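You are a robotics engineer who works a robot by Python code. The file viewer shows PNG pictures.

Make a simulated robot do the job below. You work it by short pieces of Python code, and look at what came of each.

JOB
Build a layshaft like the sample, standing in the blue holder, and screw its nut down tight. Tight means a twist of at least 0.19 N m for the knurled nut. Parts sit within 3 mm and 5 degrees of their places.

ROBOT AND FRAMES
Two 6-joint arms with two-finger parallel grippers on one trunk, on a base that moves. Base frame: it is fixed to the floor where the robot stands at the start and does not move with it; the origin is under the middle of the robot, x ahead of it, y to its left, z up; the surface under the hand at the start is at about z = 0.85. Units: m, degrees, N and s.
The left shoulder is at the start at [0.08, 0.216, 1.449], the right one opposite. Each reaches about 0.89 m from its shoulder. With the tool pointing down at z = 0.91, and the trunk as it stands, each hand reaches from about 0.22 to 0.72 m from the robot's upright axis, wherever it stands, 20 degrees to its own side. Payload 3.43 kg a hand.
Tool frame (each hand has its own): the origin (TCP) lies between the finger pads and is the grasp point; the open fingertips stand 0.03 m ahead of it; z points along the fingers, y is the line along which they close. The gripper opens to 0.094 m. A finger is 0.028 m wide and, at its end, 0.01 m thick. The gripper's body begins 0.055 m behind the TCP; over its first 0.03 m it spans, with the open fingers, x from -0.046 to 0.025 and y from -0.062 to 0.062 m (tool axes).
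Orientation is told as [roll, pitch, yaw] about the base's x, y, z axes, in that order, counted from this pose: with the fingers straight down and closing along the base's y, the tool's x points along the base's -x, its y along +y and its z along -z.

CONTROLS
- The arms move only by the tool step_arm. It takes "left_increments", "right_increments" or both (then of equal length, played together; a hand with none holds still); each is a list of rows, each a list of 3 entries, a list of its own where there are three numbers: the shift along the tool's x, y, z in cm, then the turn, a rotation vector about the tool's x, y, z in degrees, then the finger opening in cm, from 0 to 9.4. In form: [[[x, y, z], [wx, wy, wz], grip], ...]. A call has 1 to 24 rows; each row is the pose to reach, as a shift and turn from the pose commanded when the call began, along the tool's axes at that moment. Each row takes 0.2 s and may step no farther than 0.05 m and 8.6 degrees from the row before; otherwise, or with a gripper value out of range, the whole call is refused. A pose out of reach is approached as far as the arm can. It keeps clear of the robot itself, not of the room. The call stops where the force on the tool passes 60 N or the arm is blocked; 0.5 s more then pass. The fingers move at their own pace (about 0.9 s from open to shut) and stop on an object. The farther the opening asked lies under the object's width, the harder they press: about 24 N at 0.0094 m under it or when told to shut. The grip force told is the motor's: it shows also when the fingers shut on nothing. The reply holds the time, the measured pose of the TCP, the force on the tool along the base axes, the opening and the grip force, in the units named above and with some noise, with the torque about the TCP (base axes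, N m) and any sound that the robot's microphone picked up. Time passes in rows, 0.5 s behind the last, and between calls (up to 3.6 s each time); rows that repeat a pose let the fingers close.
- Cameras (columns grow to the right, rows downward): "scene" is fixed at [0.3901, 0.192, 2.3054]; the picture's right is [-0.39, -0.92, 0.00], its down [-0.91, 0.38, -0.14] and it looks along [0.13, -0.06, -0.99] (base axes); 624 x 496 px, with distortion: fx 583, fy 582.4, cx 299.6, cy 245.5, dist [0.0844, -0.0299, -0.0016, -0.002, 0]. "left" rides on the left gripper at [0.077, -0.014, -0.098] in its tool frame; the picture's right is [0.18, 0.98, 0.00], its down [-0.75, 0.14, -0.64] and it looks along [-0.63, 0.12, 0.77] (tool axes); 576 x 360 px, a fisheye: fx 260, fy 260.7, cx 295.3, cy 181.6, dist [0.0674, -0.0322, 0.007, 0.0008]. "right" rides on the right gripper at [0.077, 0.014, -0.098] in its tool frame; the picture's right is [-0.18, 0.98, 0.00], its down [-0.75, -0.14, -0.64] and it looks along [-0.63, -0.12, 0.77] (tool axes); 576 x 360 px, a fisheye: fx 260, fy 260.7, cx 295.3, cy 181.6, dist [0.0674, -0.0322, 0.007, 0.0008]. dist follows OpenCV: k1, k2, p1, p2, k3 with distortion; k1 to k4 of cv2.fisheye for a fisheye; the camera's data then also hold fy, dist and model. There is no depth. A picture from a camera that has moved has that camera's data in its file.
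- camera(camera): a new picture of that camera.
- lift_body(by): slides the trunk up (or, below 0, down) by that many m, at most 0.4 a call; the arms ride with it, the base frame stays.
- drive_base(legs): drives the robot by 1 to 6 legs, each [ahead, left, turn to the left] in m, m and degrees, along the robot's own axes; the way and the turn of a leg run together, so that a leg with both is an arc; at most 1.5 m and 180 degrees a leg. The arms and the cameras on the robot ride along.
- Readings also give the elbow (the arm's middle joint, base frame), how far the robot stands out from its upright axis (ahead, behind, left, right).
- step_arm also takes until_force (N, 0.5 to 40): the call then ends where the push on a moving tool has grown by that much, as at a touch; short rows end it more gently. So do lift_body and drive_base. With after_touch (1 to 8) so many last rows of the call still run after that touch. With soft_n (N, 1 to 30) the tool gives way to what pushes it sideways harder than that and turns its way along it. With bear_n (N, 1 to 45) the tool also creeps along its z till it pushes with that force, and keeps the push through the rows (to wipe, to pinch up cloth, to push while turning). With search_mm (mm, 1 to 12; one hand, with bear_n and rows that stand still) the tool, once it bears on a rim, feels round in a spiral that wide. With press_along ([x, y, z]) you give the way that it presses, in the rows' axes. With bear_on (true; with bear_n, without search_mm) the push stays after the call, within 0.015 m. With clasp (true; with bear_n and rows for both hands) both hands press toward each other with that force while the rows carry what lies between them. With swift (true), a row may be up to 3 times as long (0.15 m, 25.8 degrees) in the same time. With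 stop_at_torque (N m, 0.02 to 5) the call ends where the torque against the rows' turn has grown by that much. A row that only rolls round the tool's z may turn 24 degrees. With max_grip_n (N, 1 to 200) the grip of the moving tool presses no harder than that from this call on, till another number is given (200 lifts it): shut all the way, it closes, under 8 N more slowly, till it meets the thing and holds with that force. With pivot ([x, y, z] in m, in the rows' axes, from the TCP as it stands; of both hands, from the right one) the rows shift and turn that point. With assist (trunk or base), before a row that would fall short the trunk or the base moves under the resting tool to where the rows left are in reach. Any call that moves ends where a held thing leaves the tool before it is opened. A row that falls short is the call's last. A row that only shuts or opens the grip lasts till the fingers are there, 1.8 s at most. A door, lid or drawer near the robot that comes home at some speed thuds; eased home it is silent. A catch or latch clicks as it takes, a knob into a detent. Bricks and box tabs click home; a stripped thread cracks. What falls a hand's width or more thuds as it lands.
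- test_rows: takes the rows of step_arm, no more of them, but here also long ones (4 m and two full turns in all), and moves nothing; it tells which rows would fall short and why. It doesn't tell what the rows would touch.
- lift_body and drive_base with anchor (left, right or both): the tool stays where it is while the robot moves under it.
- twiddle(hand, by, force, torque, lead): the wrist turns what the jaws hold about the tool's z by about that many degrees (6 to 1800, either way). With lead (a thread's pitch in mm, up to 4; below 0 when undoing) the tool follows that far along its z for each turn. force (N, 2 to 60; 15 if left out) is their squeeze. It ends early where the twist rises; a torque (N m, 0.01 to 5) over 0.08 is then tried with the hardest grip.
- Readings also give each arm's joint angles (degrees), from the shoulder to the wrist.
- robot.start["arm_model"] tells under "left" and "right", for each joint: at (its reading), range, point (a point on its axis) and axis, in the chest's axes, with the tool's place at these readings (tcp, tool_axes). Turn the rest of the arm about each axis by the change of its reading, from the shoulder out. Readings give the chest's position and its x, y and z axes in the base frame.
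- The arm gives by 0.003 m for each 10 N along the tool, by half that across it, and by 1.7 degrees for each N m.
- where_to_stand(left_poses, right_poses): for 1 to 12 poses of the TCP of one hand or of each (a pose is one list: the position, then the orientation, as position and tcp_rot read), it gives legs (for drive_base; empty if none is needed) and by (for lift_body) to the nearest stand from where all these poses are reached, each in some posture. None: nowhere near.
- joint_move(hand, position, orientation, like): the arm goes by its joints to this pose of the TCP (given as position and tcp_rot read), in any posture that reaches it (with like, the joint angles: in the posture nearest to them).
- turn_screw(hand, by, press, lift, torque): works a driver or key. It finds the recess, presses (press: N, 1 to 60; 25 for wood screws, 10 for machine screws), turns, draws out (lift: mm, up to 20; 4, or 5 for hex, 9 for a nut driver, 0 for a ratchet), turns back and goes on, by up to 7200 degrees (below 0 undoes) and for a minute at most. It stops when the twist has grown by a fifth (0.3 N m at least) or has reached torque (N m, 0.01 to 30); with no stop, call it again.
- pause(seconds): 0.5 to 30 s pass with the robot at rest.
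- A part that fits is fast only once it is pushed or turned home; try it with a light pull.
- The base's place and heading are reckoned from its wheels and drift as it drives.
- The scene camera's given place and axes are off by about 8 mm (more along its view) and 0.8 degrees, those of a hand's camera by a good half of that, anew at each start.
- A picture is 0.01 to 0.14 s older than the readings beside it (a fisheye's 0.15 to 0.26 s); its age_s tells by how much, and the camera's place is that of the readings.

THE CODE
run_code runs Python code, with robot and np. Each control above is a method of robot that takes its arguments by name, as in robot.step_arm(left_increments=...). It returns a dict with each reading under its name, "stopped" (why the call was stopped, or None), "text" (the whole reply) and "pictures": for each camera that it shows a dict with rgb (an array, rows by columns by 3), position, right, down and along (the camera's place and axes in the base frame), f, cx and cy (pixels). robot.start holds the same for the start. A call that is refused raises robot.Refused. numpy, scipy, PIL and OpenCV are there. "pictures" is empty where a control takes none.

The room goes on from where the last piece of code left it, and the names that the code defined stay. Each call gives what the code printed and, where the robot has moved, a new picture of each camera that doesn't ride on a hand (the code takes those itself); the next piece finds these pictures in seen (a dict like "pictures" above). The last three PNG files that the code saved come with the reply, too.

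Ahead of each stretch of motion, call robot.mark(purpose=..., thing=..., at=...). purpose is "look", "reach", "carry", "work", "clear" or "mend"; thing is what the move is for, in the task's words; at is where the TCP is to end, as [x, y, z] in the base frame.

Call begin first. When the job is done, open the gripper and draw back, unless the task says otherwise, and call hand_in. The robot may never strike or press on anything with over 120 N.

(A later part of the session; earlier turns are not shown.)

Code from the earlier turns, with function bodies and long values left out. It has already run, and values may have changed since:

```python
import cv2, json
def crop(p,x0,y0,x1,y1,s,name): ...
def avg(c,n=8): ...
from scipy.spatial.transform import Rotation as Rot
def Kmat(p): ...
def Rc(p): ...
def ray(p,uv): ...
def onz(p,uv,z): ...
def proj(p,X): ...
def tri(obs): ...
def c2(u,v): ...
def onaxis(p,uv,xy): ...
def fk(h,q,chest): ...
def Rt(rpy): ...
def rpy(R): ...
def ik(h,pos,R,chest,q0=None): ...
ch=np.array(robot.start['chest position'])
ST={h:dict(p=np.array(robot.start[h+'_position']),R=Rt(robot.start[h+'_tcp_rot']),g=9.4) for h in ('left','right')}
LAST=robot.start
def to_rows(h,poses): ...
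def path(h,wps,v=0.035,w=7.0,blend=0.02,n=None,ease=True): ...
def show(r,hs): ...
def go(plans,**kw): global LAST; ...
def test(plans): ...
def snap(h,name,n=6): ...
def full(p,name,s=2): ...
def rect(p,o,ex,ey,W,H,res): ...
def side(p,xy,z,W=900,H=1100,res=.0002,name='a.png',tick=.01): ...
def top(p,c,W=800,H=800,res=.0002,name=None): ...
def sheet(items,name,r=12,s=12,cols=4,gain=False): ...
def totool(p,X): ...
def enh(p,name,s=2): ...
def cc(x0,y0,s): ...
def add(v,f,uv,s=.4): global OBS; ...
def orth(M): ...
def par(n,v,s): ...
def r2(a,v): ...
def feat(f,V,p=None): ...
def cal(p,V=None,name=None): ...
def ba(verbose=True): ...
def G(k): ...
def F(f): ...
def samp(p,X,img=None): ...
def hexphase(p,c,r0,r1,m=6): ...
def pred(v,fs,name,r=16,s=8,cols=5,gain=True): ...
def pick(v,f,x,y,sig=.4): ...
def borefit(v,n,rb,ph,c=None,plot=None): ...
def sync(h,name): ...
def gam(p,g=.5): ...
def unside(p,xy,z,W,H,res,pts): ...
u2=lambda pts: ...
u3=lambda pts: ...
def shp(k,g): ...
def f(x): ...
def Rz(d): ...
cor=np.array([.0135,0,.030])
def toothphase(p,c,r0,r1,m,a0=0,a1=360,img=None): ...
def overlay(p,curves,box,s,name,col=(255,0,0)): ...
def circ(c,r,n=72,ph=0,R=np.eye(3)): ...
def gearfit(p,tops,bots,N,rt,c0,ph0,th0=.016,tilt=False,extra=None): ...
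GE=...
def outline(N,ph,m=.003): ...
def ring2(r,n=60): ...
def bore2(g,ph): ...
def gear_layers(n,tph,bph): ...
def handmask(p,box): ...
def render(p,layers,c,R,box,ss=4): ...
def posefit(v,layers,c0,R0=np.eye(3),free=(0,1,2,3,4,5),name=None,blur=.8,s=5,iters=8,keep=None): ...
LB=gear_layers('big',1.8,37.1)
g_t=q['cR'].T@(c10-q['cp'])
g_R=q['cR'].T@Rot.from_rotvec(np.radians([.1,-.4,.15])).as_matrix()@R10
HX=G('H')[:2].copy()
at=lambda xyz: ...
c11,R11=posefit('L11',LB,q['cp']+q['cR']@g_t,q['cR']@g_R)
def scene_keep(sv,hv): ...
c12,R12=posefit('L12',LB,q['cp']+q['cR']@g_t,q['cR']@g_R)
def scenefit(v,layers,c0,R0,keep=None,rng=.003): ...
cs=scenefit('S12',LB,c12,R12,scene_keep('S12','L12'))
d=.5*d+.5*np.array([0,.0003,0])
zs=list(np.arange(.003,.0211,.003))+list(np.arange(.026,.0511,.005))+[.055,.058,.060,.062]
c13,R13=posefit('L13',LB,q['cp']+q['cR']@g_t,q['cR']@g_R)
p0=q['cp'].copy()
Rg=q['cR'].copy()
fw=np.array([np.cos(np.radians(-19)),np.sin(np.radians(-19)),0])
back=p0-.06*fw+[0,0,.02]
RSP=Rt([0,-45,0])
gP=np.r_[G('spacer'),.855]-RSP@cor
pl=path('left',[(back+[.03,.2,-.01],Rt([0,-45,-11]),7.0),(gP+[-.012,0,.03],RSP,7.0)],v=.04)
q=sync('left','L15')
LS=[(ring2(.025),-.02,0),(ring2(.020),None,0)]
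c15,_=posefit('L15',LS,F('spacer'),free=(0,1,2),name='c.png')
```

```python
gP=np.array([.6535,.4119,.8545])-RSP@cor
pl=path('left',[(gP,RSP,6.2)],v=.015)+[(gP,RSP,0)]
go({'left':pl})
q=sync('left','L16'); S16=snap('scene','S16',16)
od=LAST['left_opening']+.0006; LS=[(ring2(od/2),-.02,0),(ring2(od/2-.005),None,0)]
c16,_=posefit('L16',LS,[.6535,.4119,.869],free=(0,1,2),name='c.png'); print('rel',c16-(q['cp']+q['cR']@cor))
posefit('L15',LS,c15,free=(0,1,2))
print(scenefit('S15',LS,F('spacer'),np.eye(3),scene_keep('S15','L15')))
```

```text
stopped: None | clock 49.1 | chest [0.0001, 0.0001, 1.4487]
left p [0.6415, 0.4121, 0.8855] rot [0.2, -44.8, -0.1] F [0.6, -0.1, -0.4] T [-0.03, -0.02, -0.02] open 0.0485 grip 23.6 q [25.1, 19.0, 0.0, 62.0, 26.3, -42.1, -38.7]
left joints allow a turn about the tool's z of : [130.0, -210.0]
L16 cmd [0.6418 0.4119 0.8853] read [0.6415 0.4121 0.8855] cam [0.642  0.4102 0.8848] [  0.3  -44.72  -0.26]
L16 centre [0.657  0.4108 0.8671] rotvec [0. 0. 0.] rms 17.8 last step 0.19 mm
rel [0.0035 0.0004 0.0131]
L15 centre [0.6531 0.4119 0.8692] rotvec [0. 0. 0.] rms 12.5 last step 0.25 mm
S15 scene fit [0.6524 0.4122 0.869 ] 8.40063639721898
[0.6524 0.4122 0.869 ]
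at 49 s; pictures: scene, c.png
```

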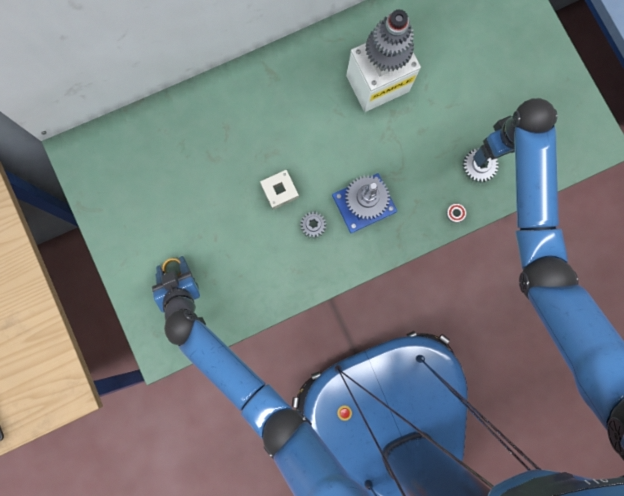

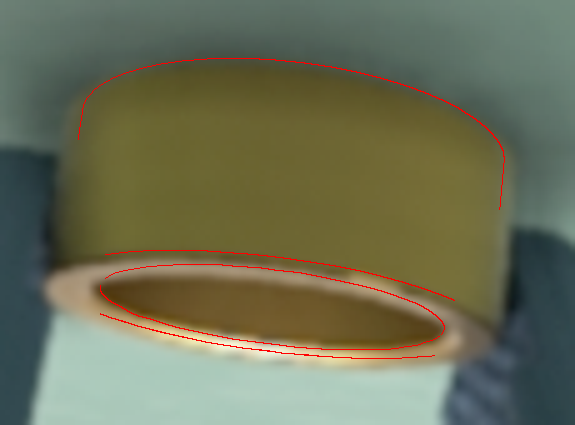

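```python
q=cal('L16'); s_t=cor+q['cR'].T@np.array([-.0007,0,.015]); s_R=q['cR'].T
Rn=Rz(-20)@s_R.T
at=lambda xyz:np.array(xyz)-Rn@s_t
HL=HX+[.001,-.001]
pl=path('left',[(q['cp']+[0,-.015,.05],q['cR'],0),(at([.63,.03,1.075]),Rn,0),(at([*HL,1.075]),Rn,0)],v=.042,blend=.03)
pl+=[(at([*HL,z]),Rn,0) for z in (1.068,1.054,1.036,1.02,1.012)]
test({'left':pl})
robot.mark(purpose='carry',thing='spacer',at=at([*HL,.9576]).tolist())
go({'left':pl})
q=sync('left','L17'); S17=snap('scene','S17',16); c17=q['cp']+q['cR']@s_t; print('pred',c17)
cs=scenefit('S17',LS,c17,np.eye(3),scene_keep('S17','L17'))
side(q,HX,.99,800,900,res=.00013,name='b.png'); top(cal('S17'),[*HX,c17[2]],700,700,.00012,'c.png')
```

```text
21 rows: every row is in reach
(state from readings)
stopped: None | clock 53.7 | chest [0.0002, 0.0, 1.4487]
left p [0.6158, -0.0844, 1.0305] rot [0.2, -44.9, -20.1] F [0.4, -0.2, -1.0] T [0.04, 0.04, 0.0] open 0.0485 grip 24.4 q [-32.2, 19.9, 0.0, 86.8, -9.8, -62.7, 13.2]
left joints allow a turn about the tool's z of : [180.0, -160.0]
L17 cmd [ 0.6158 -0.0844  1.0305] read [ 0.6158 -0.0844  1.0305] cam [ 0.6166 -0.0868  1.0305] [  0.14 -45.04 -20.12]
pred [ 0.6269 -0.0904  1.0147]
S17 scene fit [ 0.6266 -0.0898  1.0147] 9.202585570140787
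at 54 s; pictures: scene, b.png, c.png
```

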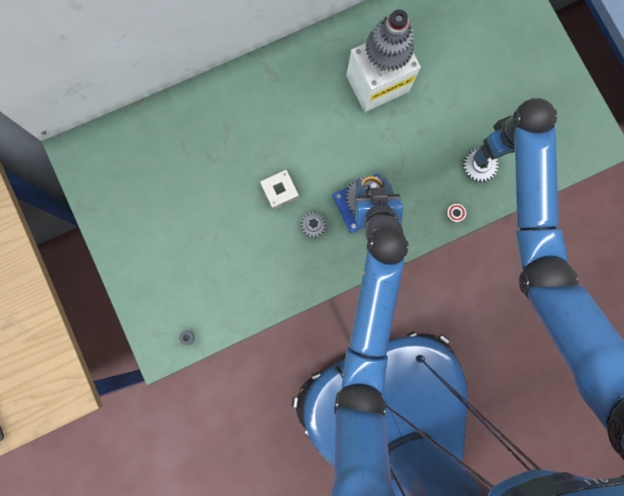

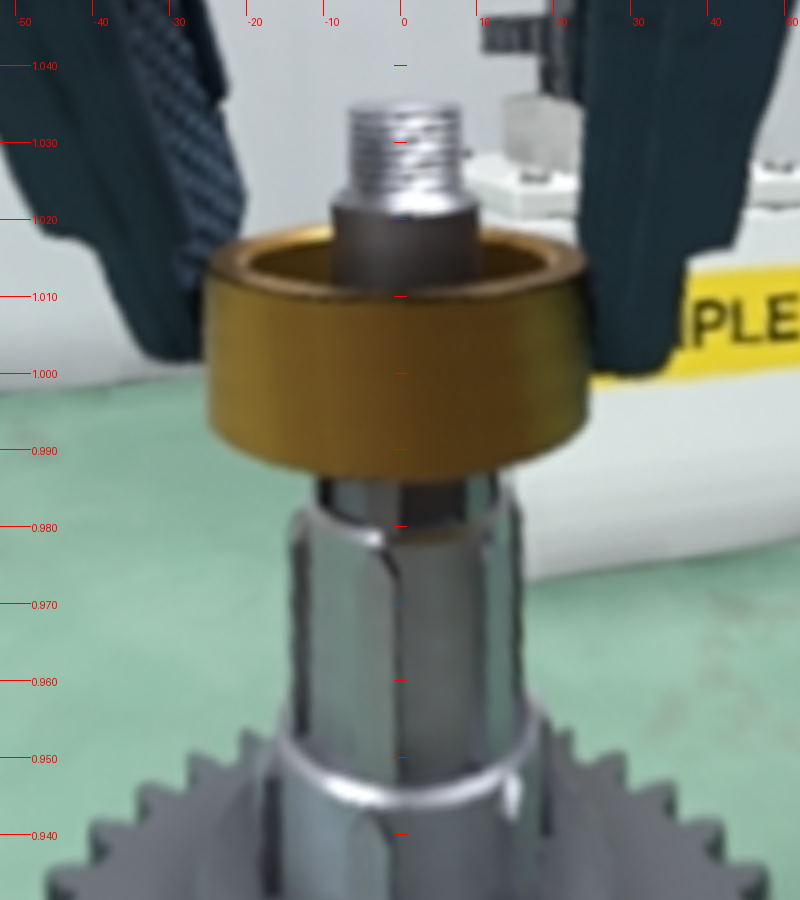

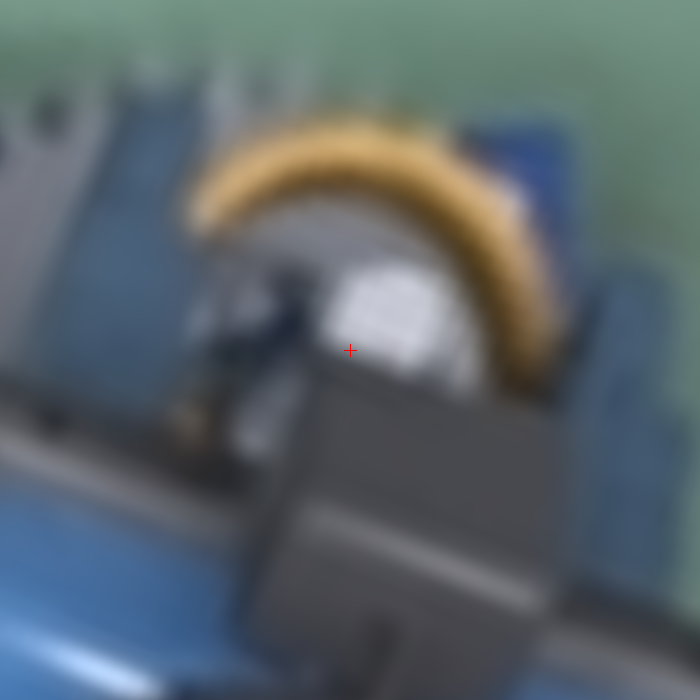

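```python
q=cal('L17'); p0=q['cp'].copy(); Rg=q['cR']; d=np.array([-.0021,-.0006,0])
zs=list(np.arange(.005,.0351,.005))+[.039,.043,.047,.051,.054,.057,.059,.061]
r=go({'left':[(p0+d*min(1,z/.01)-[0,0,z],Rg,0) for z in zs]},until_force=5)
q=sync('left','L18'); print('top of spacer',q['cp']+q['cR']@s_t)
side(q,HX,.95,800,700,res=.00013,name='b.png')
```

```text
(state from readings)
stopped: stopped in row 15 (left hand): the force on the tool changed by as much as was asked; the commanded pose now lies on the row's line, as far along as the tool got | clock 57.3 | chest [0.0013, -0.0003, 1.4494]
left p [0.6147, -0.0869, 0.9736] rot [0.0, -45.2, -20.1] F [2.9, -0.7, -1.3] T [-0.02, -0.06, 0.04] open 0.0485 grip 23.6 q [-32.4, 18.6, 0.0, 78.3, -11.2, -52.8, 15.7]
left joints allow a turn about the tool's z of : [180.0, -150.0]
stopped in row 15 (left hand) : the force on the tool changed by as much as was asked; the commanded pose now lies on the row's line, as far along as the tool got
L18 cmd [ 0.6147 -0.0869  0.9736] read [ 0.6147 -0.0869  0.9736] cam [ 0.6146 -0.088   0.9713] [  0.23 -45.28 -20.09]
top of spacer [ 0.6249 -0.0916  0.9556]
at 57 s; pictures: scene, b.png
```

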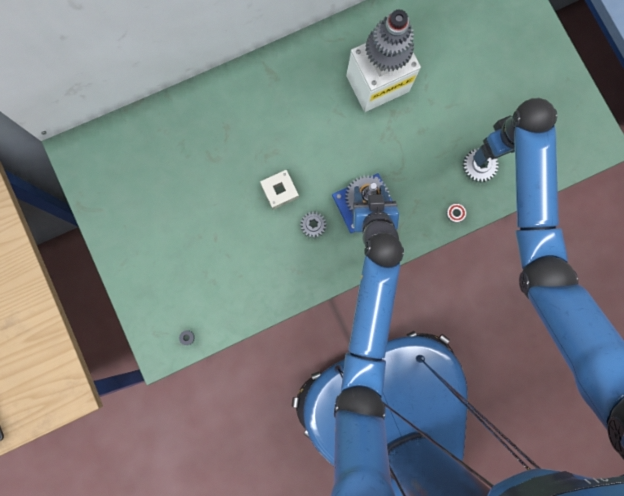

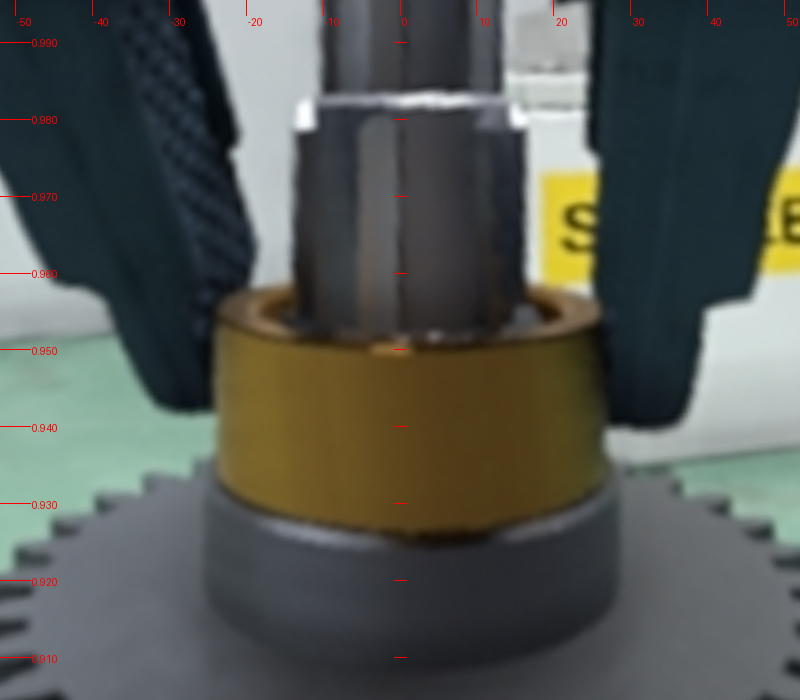

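```python
q=cal('L18'); p0=q['cp'].copy(); Rg=q['cR'].copy()
back=p0-.06*fw+[0,0,.012]
robot.mark(purpose='clear',thing='spacer',at=back.tolist())
ST['left']['g']=6.2
go({'left':[(p0,Rg,6.2)]+path('left',[(back,Rg,6.2)],v=.03)})
q=sync('left','L19')
RSG=Rt([0,-45,-24.5]); gSG=np.r_[G('small'),.8665]-RSG@cor
pl=path('left',[(back+[.008,.07,-.005],Rt([0,-45,-22]),5.8),(gSG+[-.012,.005,.028],RSG,5.4)],v=.035)
robot.mark(purpose='reach',thing='small gear',at=gSG.tolist())
go({'left':pl})
q=sync('left','L20'); S20=snap('scene','S20',16); full(q,'a.png')
q=sync('right','R20')
print([(m,toothphase(cal('R20'),np.r_[G('mid'),.8653],.039,.043,m)) for m in range(26,30)])
print([(m,toothphase(cal('R0'),np.r_[G('small'),.8653],.028,.032,m)) for m in range(19,22)])
tm=toothphase(cal('R20'),np.r_[G('mid'),.8653],.039,.043,27)[0]; ts=toothphase(cal('R0'),np.r_[G('small'),.8653],.028,.032,20)[0]
LM=gear_layers('mid',tm,18.6); LSm=gear_layers('small',ts,27.9)
cM,RM=posefit('R20',LM,np.r_[G('mid'),.8653],free=(0,1,2,5),name='b.png',blur=.6)
cS,RS_=posefit('L20',LSm,np.r_[G('small'),.8653],free=(0,1,2,5),name='c.png')
for pit in (0,-4,-6): print(pit,ik('right',np.r_[HX,1.095],Rt([0,pit,14]),ch),ik('right',np.r_[G('mid'),.897],Rt([0,pit,0]),ch))
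```

```text
(state from readings)
stopped: None | clock 59.1 | chest [-0.0002, 0.0001, 1.4487]
left p [0.5563, -0.0658, 0.9863] rot [0.2, -44.8, -20.1] F [-0.4, -0.7, -0.1] T [-0.01, 0.0, 0.03] open 0.0626 grip 0.0 q [-34.5, 9.1, 0.0, 94.0, -11.9, -59.8, 16.4]
left joints allow a turn about the tool's z of : [180.0, -150.0]
L19 cmd [ 0.5563 -0.0658  0.9863] read [ 0.5563 -0.0658  0.9863] cam [ 0.5553 -0.0686  0.9857] [  0.2  -44.76 -20.16]
stopped: None | clock 60.9 | chest [-0.0002, -0.0002, 1.4487]
left p [0.6004, 0.0634, 0.9248] rot [-0.3, -45.1, -24.2] F [0.1, -0.7, -0.7] T [0.0, -0.01, 0.02] open 0.0532 grip 0.0 q [-13.2, 6.8, 0.0, 85.6, 10.7, -48.5, -15.0]
left joints allow a turn about the tool's z of : [150.0, -180.0]
L20 cmd [0.5992 0.0599 0.9253] read [0.6004 0.0634 0.9248] cam [0.6003 0.0632 0.9247] [ -0.23 -45.07 -24.33]
R20 cmd [ 0.6006 -0.3977  0.985 ] read [ 0.601  -0.3982  0.985 ] cam [ 0.5993 -0.3988  0.9856] [-0.04  0.03 -0.12]
[(26, (10.7, 8.1)), (27, (12.08, 20.0)), (28, (5.69, 24.7)), (29, (0.01, 10.6))]
[(19, (4.29, 9.3)), (20, (15.64, 23.3)), (21, (8.74, 9.4))]
R20 centre [ 0.6001 -0.3989  0.8648] rotvec [ 0.    0.   -0.36] rms 10.6 last step 0.29 mm
L20 centre [0.6236 0.0498 0.8628] rotvec [ 0.    0.   -0.07] rms 10.7 last step 0.00 mm
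0 (array([ -13. ,   38.7,    0. ,   77.6,    0. , -115. ,   -1. ]), 5.9) (array([ 19.3,  35.6,   0. ,  47.6,  -0. , -83.2, -19.3]), 0.0)
-4 (array([ -13. ,   36.8,    0. ,   81.6,    0.1, -114.4,   -1. ]), 0.0) (array([ 19.8,  32.3,   0. ,  53.3,   1.4, -81.9, -19.9]), 0.0)
-6 (array([ -13. ,   35.7,    0. ,   83.5,    0.1, -113.2,   -1. ]), 0.0) (array([ 20. ,  30.8,   0. ,  55.8,   2.1, -81. , -20.2]), 0.0)
at 61 s; pictures: scene, a.png, b.png, c.png
```

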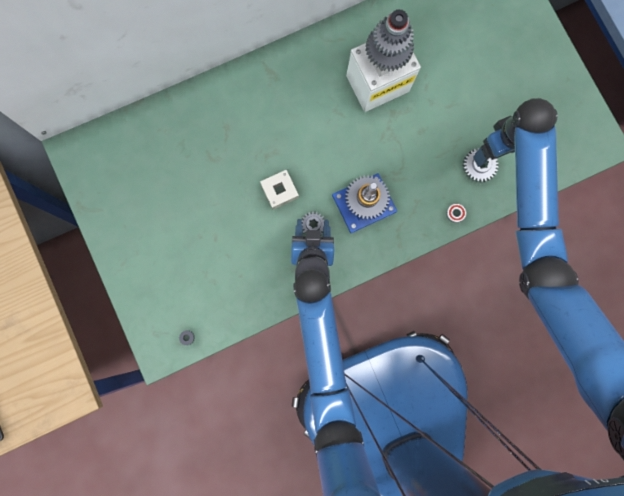

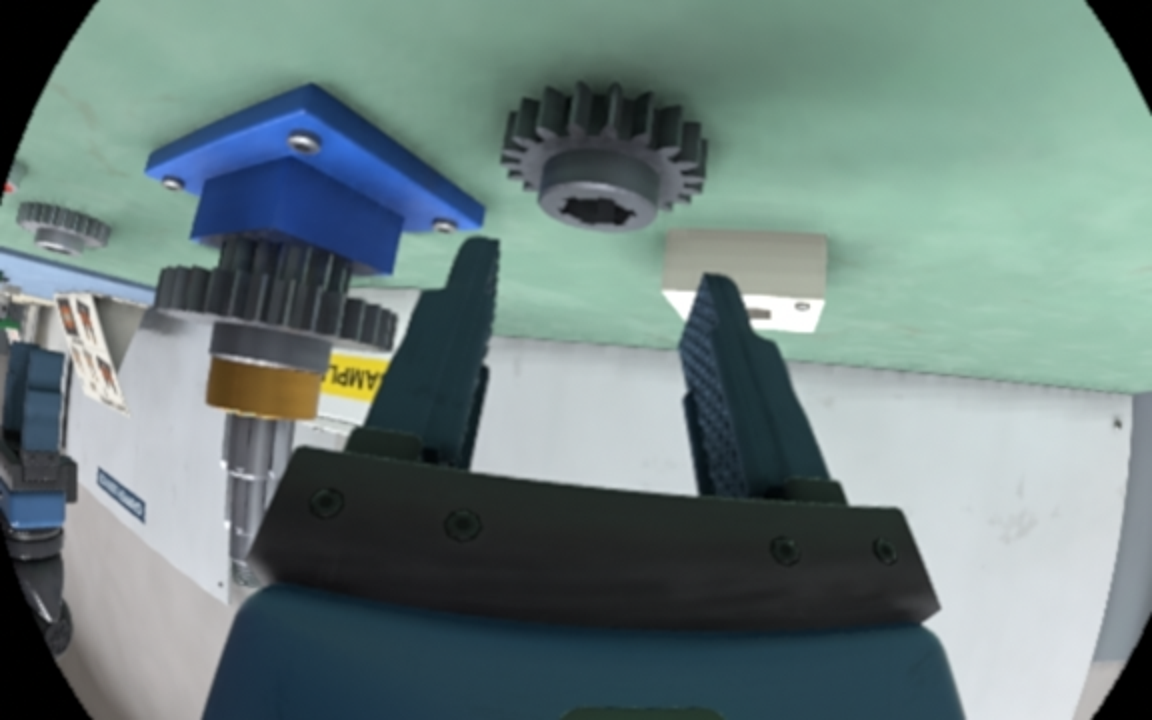

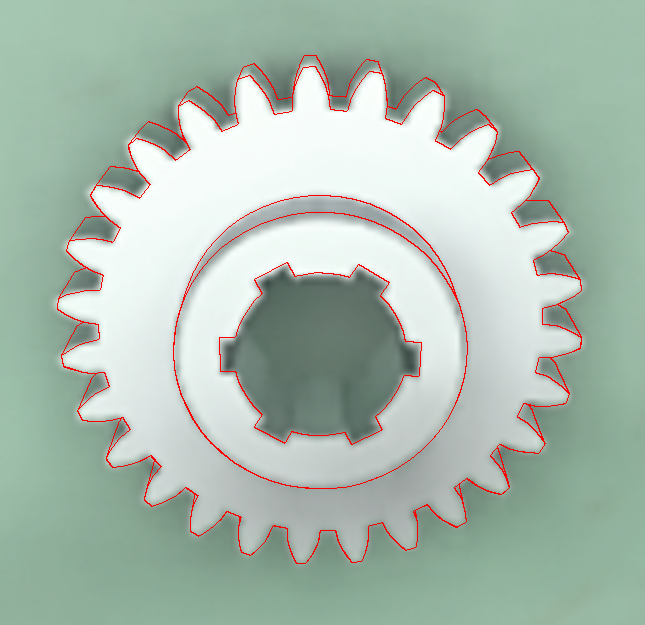

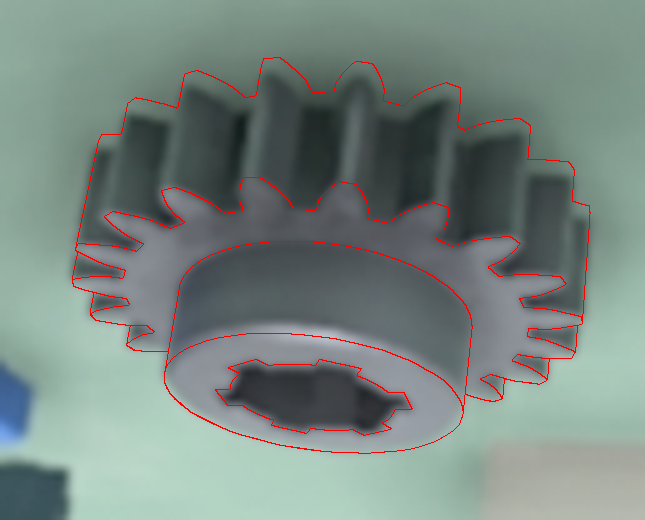

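```python
def sync(h,name):
    p=snap(h,name,8); q=cal(name); dd=.7*(p['tp']-q['cp']); p['position']=p['position']+dd
    q=cal(name); ST[h]['p']=q['cp'].copy(); ST[h]['R']=q['cR'].copy()
    print(name,'cmd',p['cmd']['p'],'read',p['tp'],'used',q['cp'],rpy(q['cR']).round(2)); return q
GE['small']['th']=.014; GE['mid'].update(hh=.0135,hub=.0225)
LM=gear_layers('mid',tm-.3,18.6); LSm=gear_layers('small',ts,27.9)
q=sync('right','R20'); cM,RM=posefit('R20',LM,np.r_[G('mid'),.8653],free=(0,1,5),name='b.png',blur=.6,iters=10)
phM=borefit('R20','mid',.0135,18.6,c=cM+[0,0,.0135])[1]
LM=gear_layers('mid',tm-.3+np.degrees(Rot.from_matrix(RM).as_rotvec()[2]),phM)
RMG=Rt([0,-5,0]); tip=np.array([0,0,.03]); gM=cM+[0,0,.0022]-RMG@tip
pl=path('right',[(gM,RMG,6.0)],v=.022)+[(gM,RMG,0)]
robot.mark(purpose='reach',thing='middle gear',at=gM.tolist())
go({'right':pl})
q=sync('right','R21'); c21,R21=posefit('R21',LM,cM,name='a.png',blur=.6,iters=10); print('rel',c21-(q['cp']+q['cR']@tip))
c21,R21=posefit('R21',LM,c21,free=(0,1,2,5),blur=.6); print('rel',c21-(q['cp']+q['cR']@tip))
```

```text
R20 cmd [ 0.5993 -0.3988  0.9856] read [ 0.601  -0.3982  0.985 ] used [ 0.6005 -0.3984  0.9852] [-0.04  0.03 -0.12]
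R20 centre [ 0.6009 -0.3984  0.8653] rotvec [ 0.    0.   -0.04] rms 9.4 last step 0.00 mm
R20 mid centre [ 0.6009 -0.3984  0.8788] phase 18.49 r 13.38 R 15.44 w 5.42
stopped: None | clock 63.9 | chest [-0.0003, 0.0001, 1.4487]
right p [0.6003, -0.3972, 0.8987] rot [0.0, -4.8, -0.2] F [-0.4, -0.6, 0.7] T [0.05, 0.07, 0.02] open 0.046 grip 24.2 q [19.9, 31.3, 0.0, 55.5, 1.6, -82.1, -19.8]
right joints allow a turn about the tool's z of : [190.0, -150.0]
R21 cmd [ 0.5983 -0.3984  0.8974] read [ 0.6003 -0.3972  0.8987] used [ 0.6003 -0.3972  0.8988] [-0.03 -4.88 -0.16]
R21 centre [ 0.6019 -0.3971  0.8651] rotvec [-0.07  1.85 -0.13] rms 11.9 last step 0.02 mm
rel [-0.001   0.0001 -0.0039]
R21 centre [ 0.6023 -0.3971  0.8651] rotvec [0.   0.   0.04] rms 12.8 last step 0.00 mm
rel [-0.0006  0.0001 -0.0038]
at 64 s; pictures: scene, b.png, a.png
```

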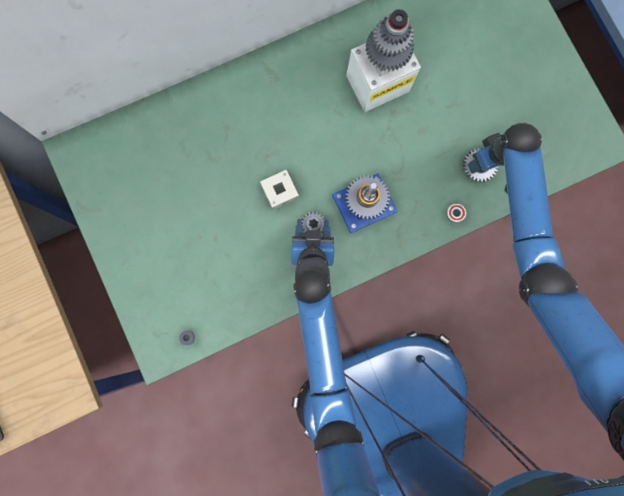

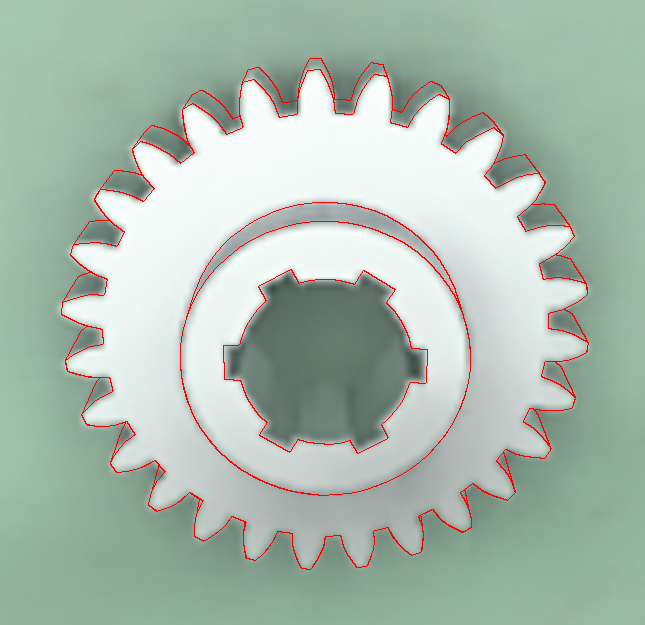

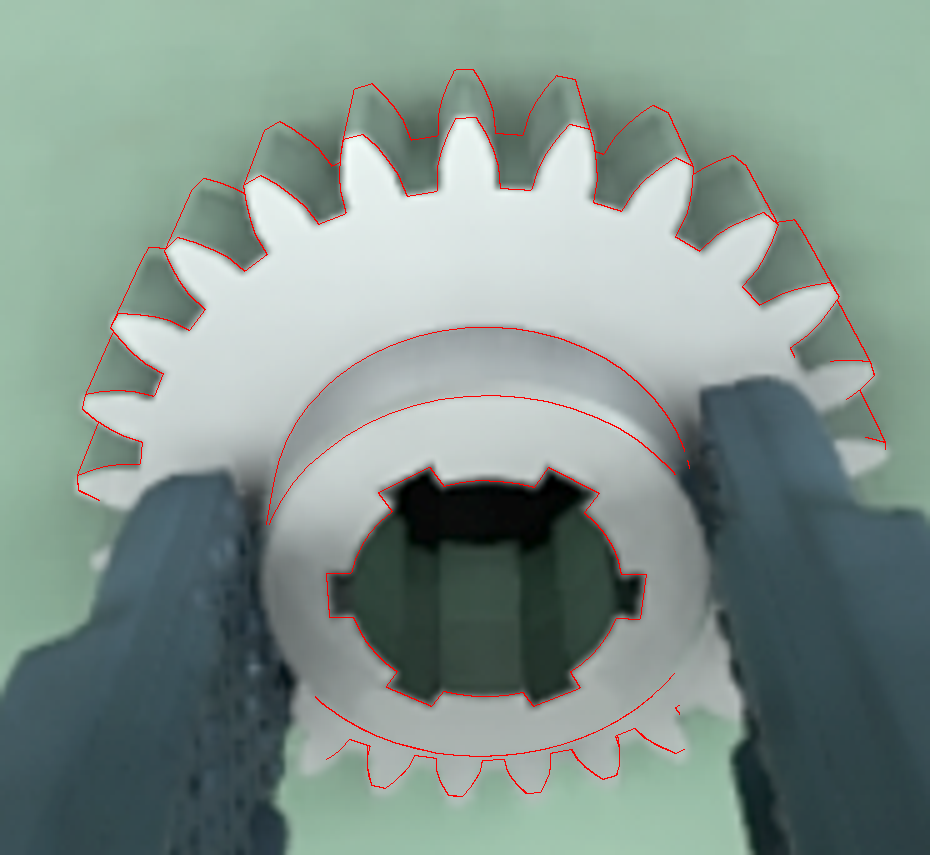

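```python
GE['mid'].update(hh=.012,hub=.023); LM=gear_layers('mid',tm-.34,phM)
c21f,R21f=posefit('R21',LM,c21,blur=.6,iters=8)
c21,R21=posefit('R21',LM,c21,free=(0,1,2,5),blur=.6)
q=cal('R21'); m_t=q['cR'].T@(c21-q['cp']); m_R=q['cR'].T@R21
Rn=Rz(32.4-phM)@m_R.T; print(rpy(Rn))
AX=np.array([.6243,-.0903])
at=lambda xyz:np.array(xyz)-Rn@m_t
pl=path('right',[(q['cp']+[0,.005,.05],q['cR'],0),(at([.625,-.2,1.066]),Rn,0),(at([*AX,1.066]),Rn,0)],v=.034,blend=.03)
pl+=[(at([*AX,z]),Rn,0) for z in (1.062,1.053,1.043,1.036)]
test({'right':pl}); print([ik('right',p,R,ch)[0][5] for p,R,g in pl[8:]])
```

```text
R21 centre [ 0.6017 -0.397   0.8666] rotvec [ 0.05  0.3  -0.01] rms 15.3 last step 0.03 mm
R21 centre [ 0.6018 -0.3971  0.8666] rotvec [ 0.    0.   -0.05] rms 15.5 last step 0.01 mm
[-0.0343 -4.8807 13.8022]
18 rows: right hand would fall short: row 11 (row 11: joint 5 at its end (1 is at the shoulder); short by 0.02 m and 0.0 degrees; another posture of the arm reaches the last pose; with assist the robot looks for a place from which the rows are in reach)
[np.float64(-114.1), np.float64(-115.0), np.float64(-115.0), np.float64(-115.0), np.float64(-114.9), np.float64(-114.5), np.float64(-113.9), np.float64(-112.6), np.float64(-111.2), np.float64(-110.2)]
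at 64 s; pictures: scene
```

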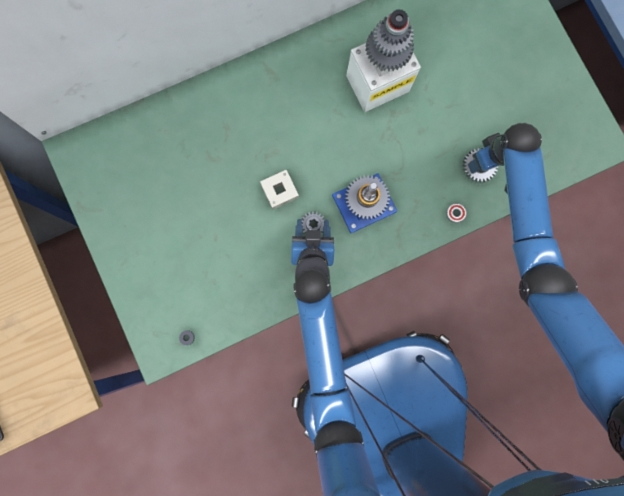

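```python
for hh,hub,th in [(.013,.0225,.016),(.014,.0225,.015),(.014,.023,.016),(.013,.023,.015)]:
    GE['mid'].update(hh=hh,hub=hub,th=th); print(hh,hub,th,end=' '); posefit('R21',gear_layers('mid',tm-.34,phM),c21-[0,0,.001],blur=.6,iters=7)
GE['mid'].update(hh=.013,hub=.0225,th=.016); LM=gear_layers('mid',tm-.34,phM)
c21,R21=posefit('R21',LM,c21,free=(0,1,2,5),blur=.6)
q=cal('R21'); m_t=q['cR'].T@(c21-q['cp']); m_R=q['cR'].T@R21; Rn=Rz(32.4-phM)@m_R.T
pl=path('right',[(q['cp']+[.004,.005,.05],q['cR'],0),(at([.652,-.195,1.063]),Rn,0),(at([*AX,1.063]),Rn,0)],v=.034,blend=.03)
pl+=[(at([*AX,z]),Rn,0) for z in (1.059,1.051,1.042,1.036)]
t=robot.test_rows(right_increments=to_rows('right',pl))['text']; print(t)
print(np.array([p+R@m_t for p,R,g in pl]))
if 'every row' in t:
    robot.mark(purpose='carry',thing='middle gear',at=at([*AX,.9735]).tolist())
    go({'right':pl})
    q=sync('right','R22'); S22=snap('scene','S22',16); ql=sync('left','L22'); full(q,'a.png')
    c22,R22=posefit('R22',LM,q['cp']+q['cR']@m_t,q['cR']@m_R,blur=.6); print('pred',q['cp']+q['cR']@m_t)
    top(q,[*AX,1.0355],800,800,.0001,'c.png'); side(ql,AX,1.0,800,800,.00016,name='b.png')
```

```text
0.013 0.0225 0.016 R21 centre [ 0.6019 -0.3971  0.8655] rotvec [ 0.02  1.42 -0.07] rms 12.3 last step 0.02 mm
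0.014 0.0225 0.015 R21 centre [ 0.602  -0.3972  0.8645] rotvec [-0.09  1.92 -0.13] rms 12.3 last step 0.03 mm
0.014 0.023 0.016 R21 centre [ 0.6022 -0.3972  0.8643] rotvec [-0.23  1.68 -0.16] rms 12.1 last step 0.01 mm
0.013 0.023 0.015 R21 centre [ 0.6019 -0.3971  0.8655] rotvec [-0.19  1.46 -0.13] rms 12.1 last step 0.02 mm
R21 centre [ 0.6022 -0.3971  0.8654] rotvec [ 0.  0. -0.] rms 13.3 last step 0.01 mm
every row is in reach
[[ 0.6034 -0.3957  0.88  ]
 [ 0.6059 -0.3901  0.9042]
 [ 0.6105 -0.3733  0.9288]
 [ 0.6165 -0.3481  0.9484]
 [ 0.6224 -0.3223  0.9677]
 [ 0.6284 -0.2965  0.987 ]
 [ 0.6344 -0.2707  1.0063]
 [ 0.6404 -0.245   1.0256]
 [ 0.6464 -0.2192  1.0449]
 [ 0.6482 -0.1917  1.0586]
 [ 0.6431 -0.1614  1.063 ]
 [ 0.6348 -0.1298  1.063 ]
 [ 0.6281 -0.1045  1.063 ]
 [ 0.6243 -0.0903  1.063 ]
 [ 0.6243 -0.0903  1.059 ]
 [ 0.6243 -0.0903  1.051 ]
 [ 0.6243 -0.0903  1.042 ]
 [ 0.6243 -0.0903  1.036 ]]
stopped: None | clock 68.6 | chest [0.0023, -0.001, 1.4487]
right p [0.6204, -0.0919, 1.0689] rot [-0.3, -4.9, 13.7] F [0.5, 0.4, -6.3] T [-0.04, 0.02, 0.02] open 0.046 grip 23.8 q [-13.1, 33.9, 0.0, 82.0, -0.3, -110.8, -0.7]
right joints allow a turn about the tool's z of : [170.0, -170.0]
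R22 cmd [ 0.6225 -0.0908  1.0694] read [ 0.6204 -0.0919  1.0689] used [ 0.6204 -0.0918  1.0689] [-0.35 -5.13 13.73]
L22 cmd [0.6003 0.0632 0.9247] read [0.6009 0.0633 0.9245] used [0.6009 0.0633 0.9244] [ -0.25 -45.01 -24.29]
R22 centre [ 0.6223 -0.0914  1.0354] rotvec [-0.39  0.18 13.8 ] rms 12.7 last step 0.02 mm
pred [ 0.6224 -0.0914  1.0355]
at 69 s; pictures: scene, a.png, c.png, b.png
```

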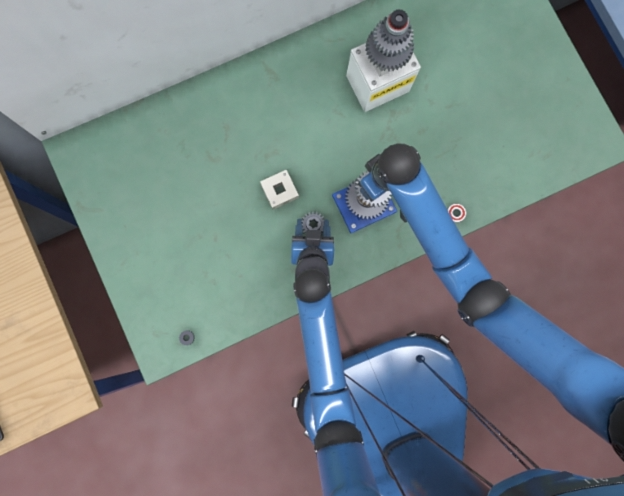

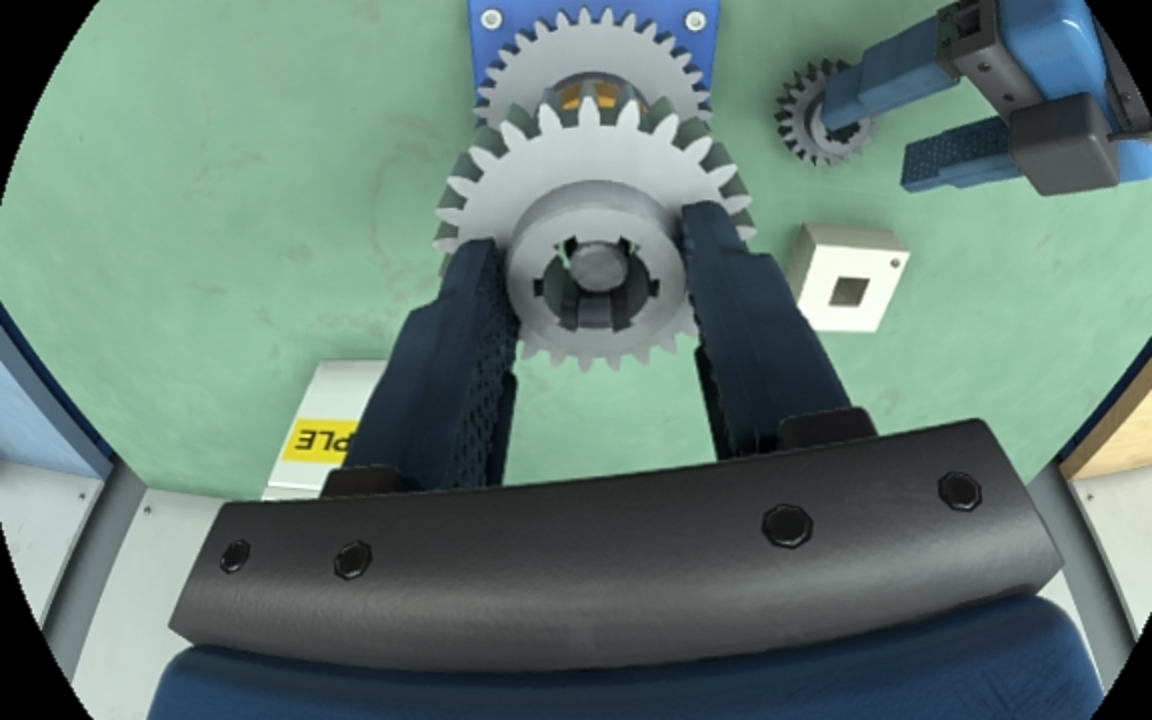

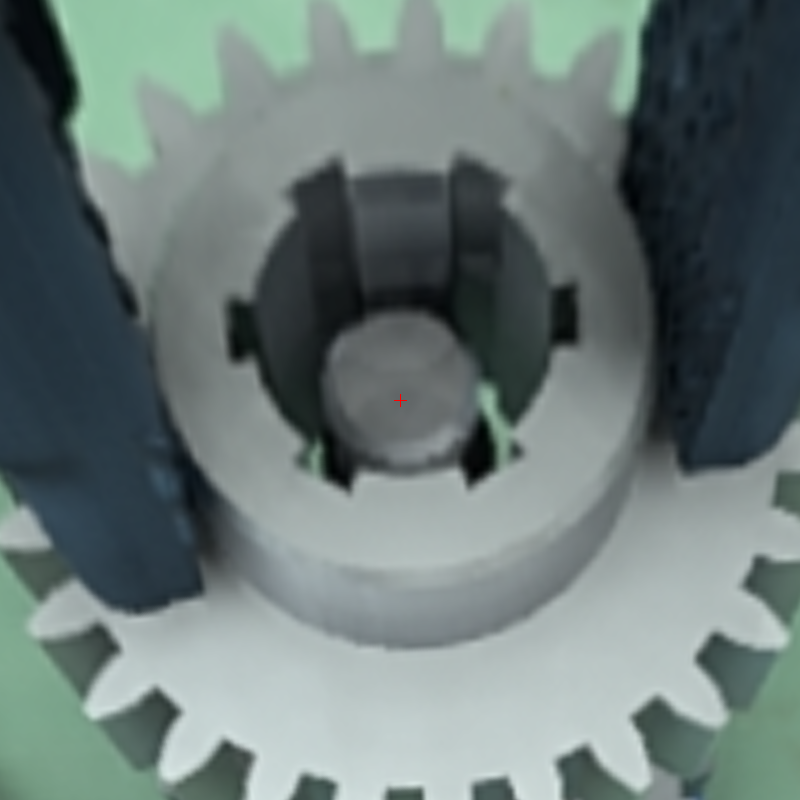

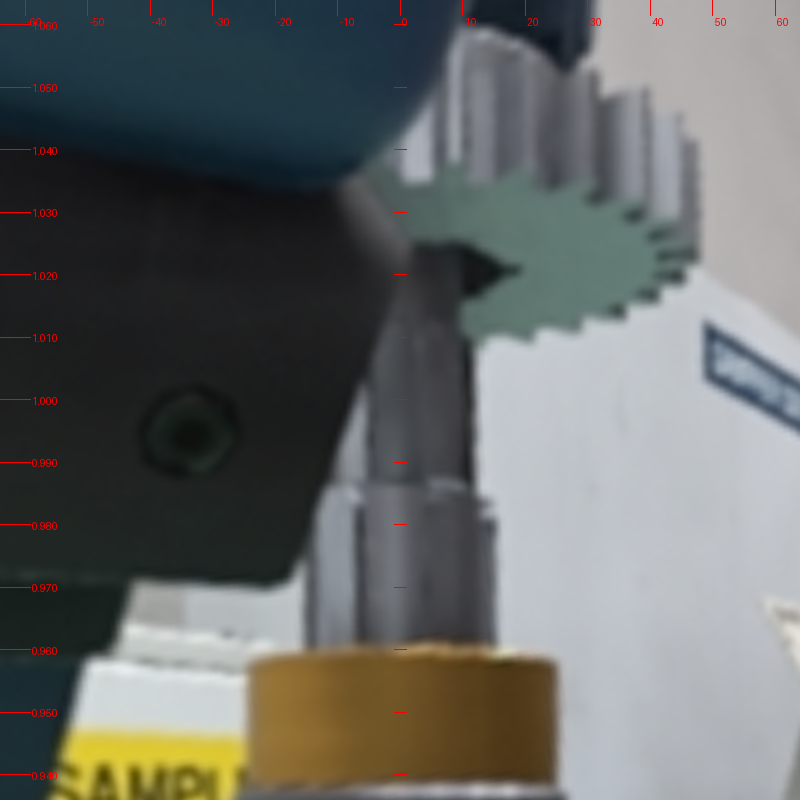

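```python
q=cal('R22'); p0=q['cp'].copy(); Rg=Rot.from_rotvec(np.radians([.3,0,.1])).as_matrix()@q['cR']; d=np.array([.0035,.0011,0])+(q['cR']-Rg)@m_t
pl=[(p0+d*f_-[0,0,z],Rg,0) for f_,z in [(.6,.002),(1,.005),(1,.01),(1,.015),(1,.02),(1,.025),(1,.029)]]
go({'right':pl},until_force=5)
q=sync('right','R23'); ql=sync('left','L23')
c23,R23=posefit('R23',LM,q['cp']+q['cR']@m_t,q['cR']@m_R,blur=.6); print('pred',q['cp']+q['cR']@m_t)
top(q,[*AX,1.0355],800,800,.0001,'c.png'); side(ql,AX,1.0,800,800,.00016,name='b.png')
```

```text
stopped: None | clock 70.4 | chest [0.0024, -0.0009, 1.4487]
right p [0.6228, -0.0894, 1.0402] rot [0.1, -5.1, 14.2] F [0.7, -0.1, -6.6] T [0.01, 0.02, 0.0] open 0.046 grip 24.3 q [-12.9, 32.9, 0.0, 78.3, 0.2, -105.9, -1.2]
right joints allow a turn about the tool's z of : [170.0, -170.0]
R23 cmd [ 0.6239 -0.0909  1.0399] read [ 0.6228 -0.0894  1.0402] used [ 0.6227 -0.0898  1.0403] [ 0.08 -5.29 14.25]
L23 cmd [0.6009 0.0633 0.9244] read [0.6    0.0637 0.9237] used [0.6003 0.0633 0.9242] [ -0.31 -44.98 -24.13]
R23 centre [ 0.6247 -0.0891  1.0069] rotvec [ 0.1  -0.02 14.38] rms 12.6 last step 0.05 mm
pred [ 0.6247 -0.0891  1.0069]
at 70 s; pictures: scene, c.png, b.png
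```

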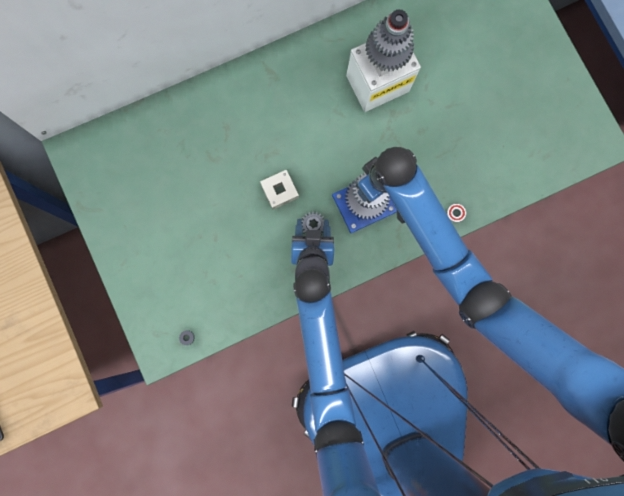

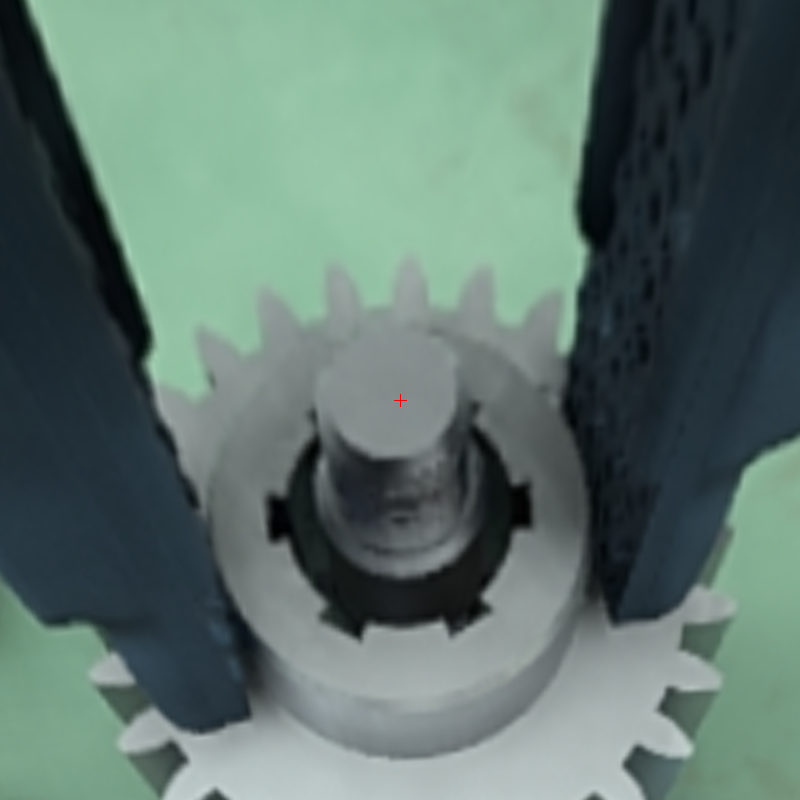

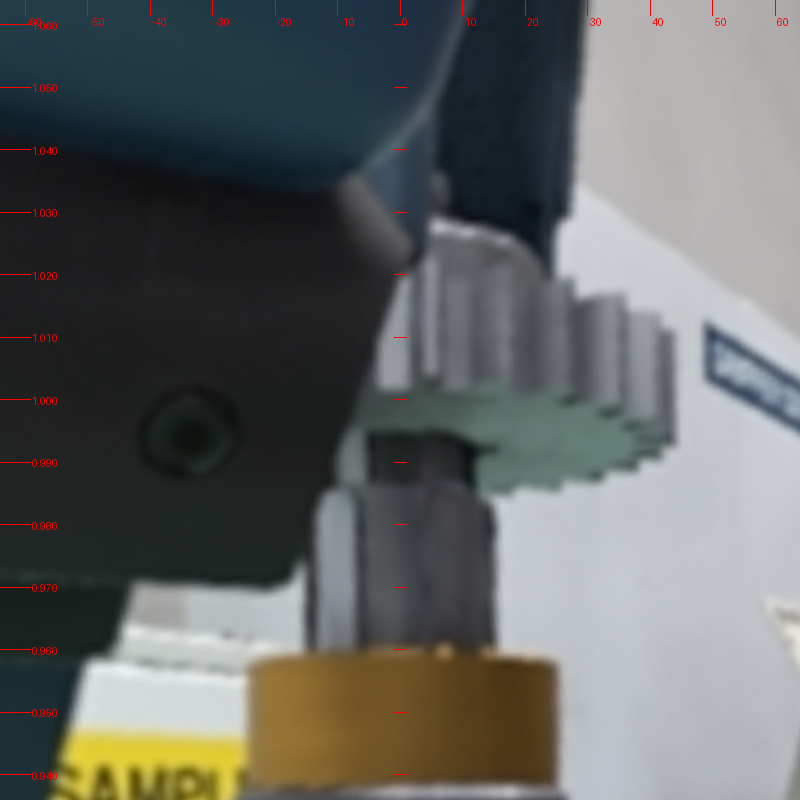

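```python
q=cal('R23'); p0=q['cp'].copy(); Rg=Rz(-.4)@q['cR']; d=np.array([.0003,0,0])
zs=[.003,.006,.009,.012,.015,.019,.024,.028,.031,.033,.035,.037]
go({'right':[(p0+d-[0,0,z],Rg,0) for z in zs]},until_force=8)
q=sync('right','R24'); ql=sync('left','L24')
c24,R24=posefit('R24',LM,q['cp']+q['cR']@m_t,q['cR']@m_R,blur=.6); print('pred',q['cp']+q['cR']@m_t)
side(ql,AX,.97,800,800,.00016,name='b.png')
```

```text
(state from readings)
stopped: stopped in row 12 (right hand): the force on the tool changed by as much as was asked; the commanded pose now lies on the row's line, as far along as the tool got | clock 73.6 | chest [0.0018, -0.0008, 1.4486]
right p [0.6238, -0.0897, 1.0078] rot [0.0, -5.2, 13.8] F [0.5, 0.5, -3.5] T [-0.02, -0.03, -0.02] open 0.046 grip 24.0 q [-12.9, 31.8, 0.0, 74.0, 0.1, -100.6, -0.7]
right joints allow a turn about the tool's z of : [170.0, -170.0]
stopped in row 12 (right hand) : the force on the tool changed by as much as was asked; the commanded pose now lies on the row's line, as far along as the tool got
R24 cmd [ 0.6238 -0.0897  1.0078] read [ 0.6238 -0.0897  1.0078] used [ 0.6237 -0.0898  1.0075] [ 0.08 -5.28 13.7 ]
L24 cmd [0.6003 0.0633 0.9242] read [0.5996 0.0638 0.924 ] used [0.5999 0.0634 0.9245] [ -0.3  -45.   -24.14]
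R24 centre [ 0.6256 -0.0892  0.9743] rotvec [-0.23  0.03 13.7 ] rms 15.8 last step 0.08 mm
pred [ 0.6257 -0.0891  0.9741]
at 74 s; pictures: scene, b.png
```

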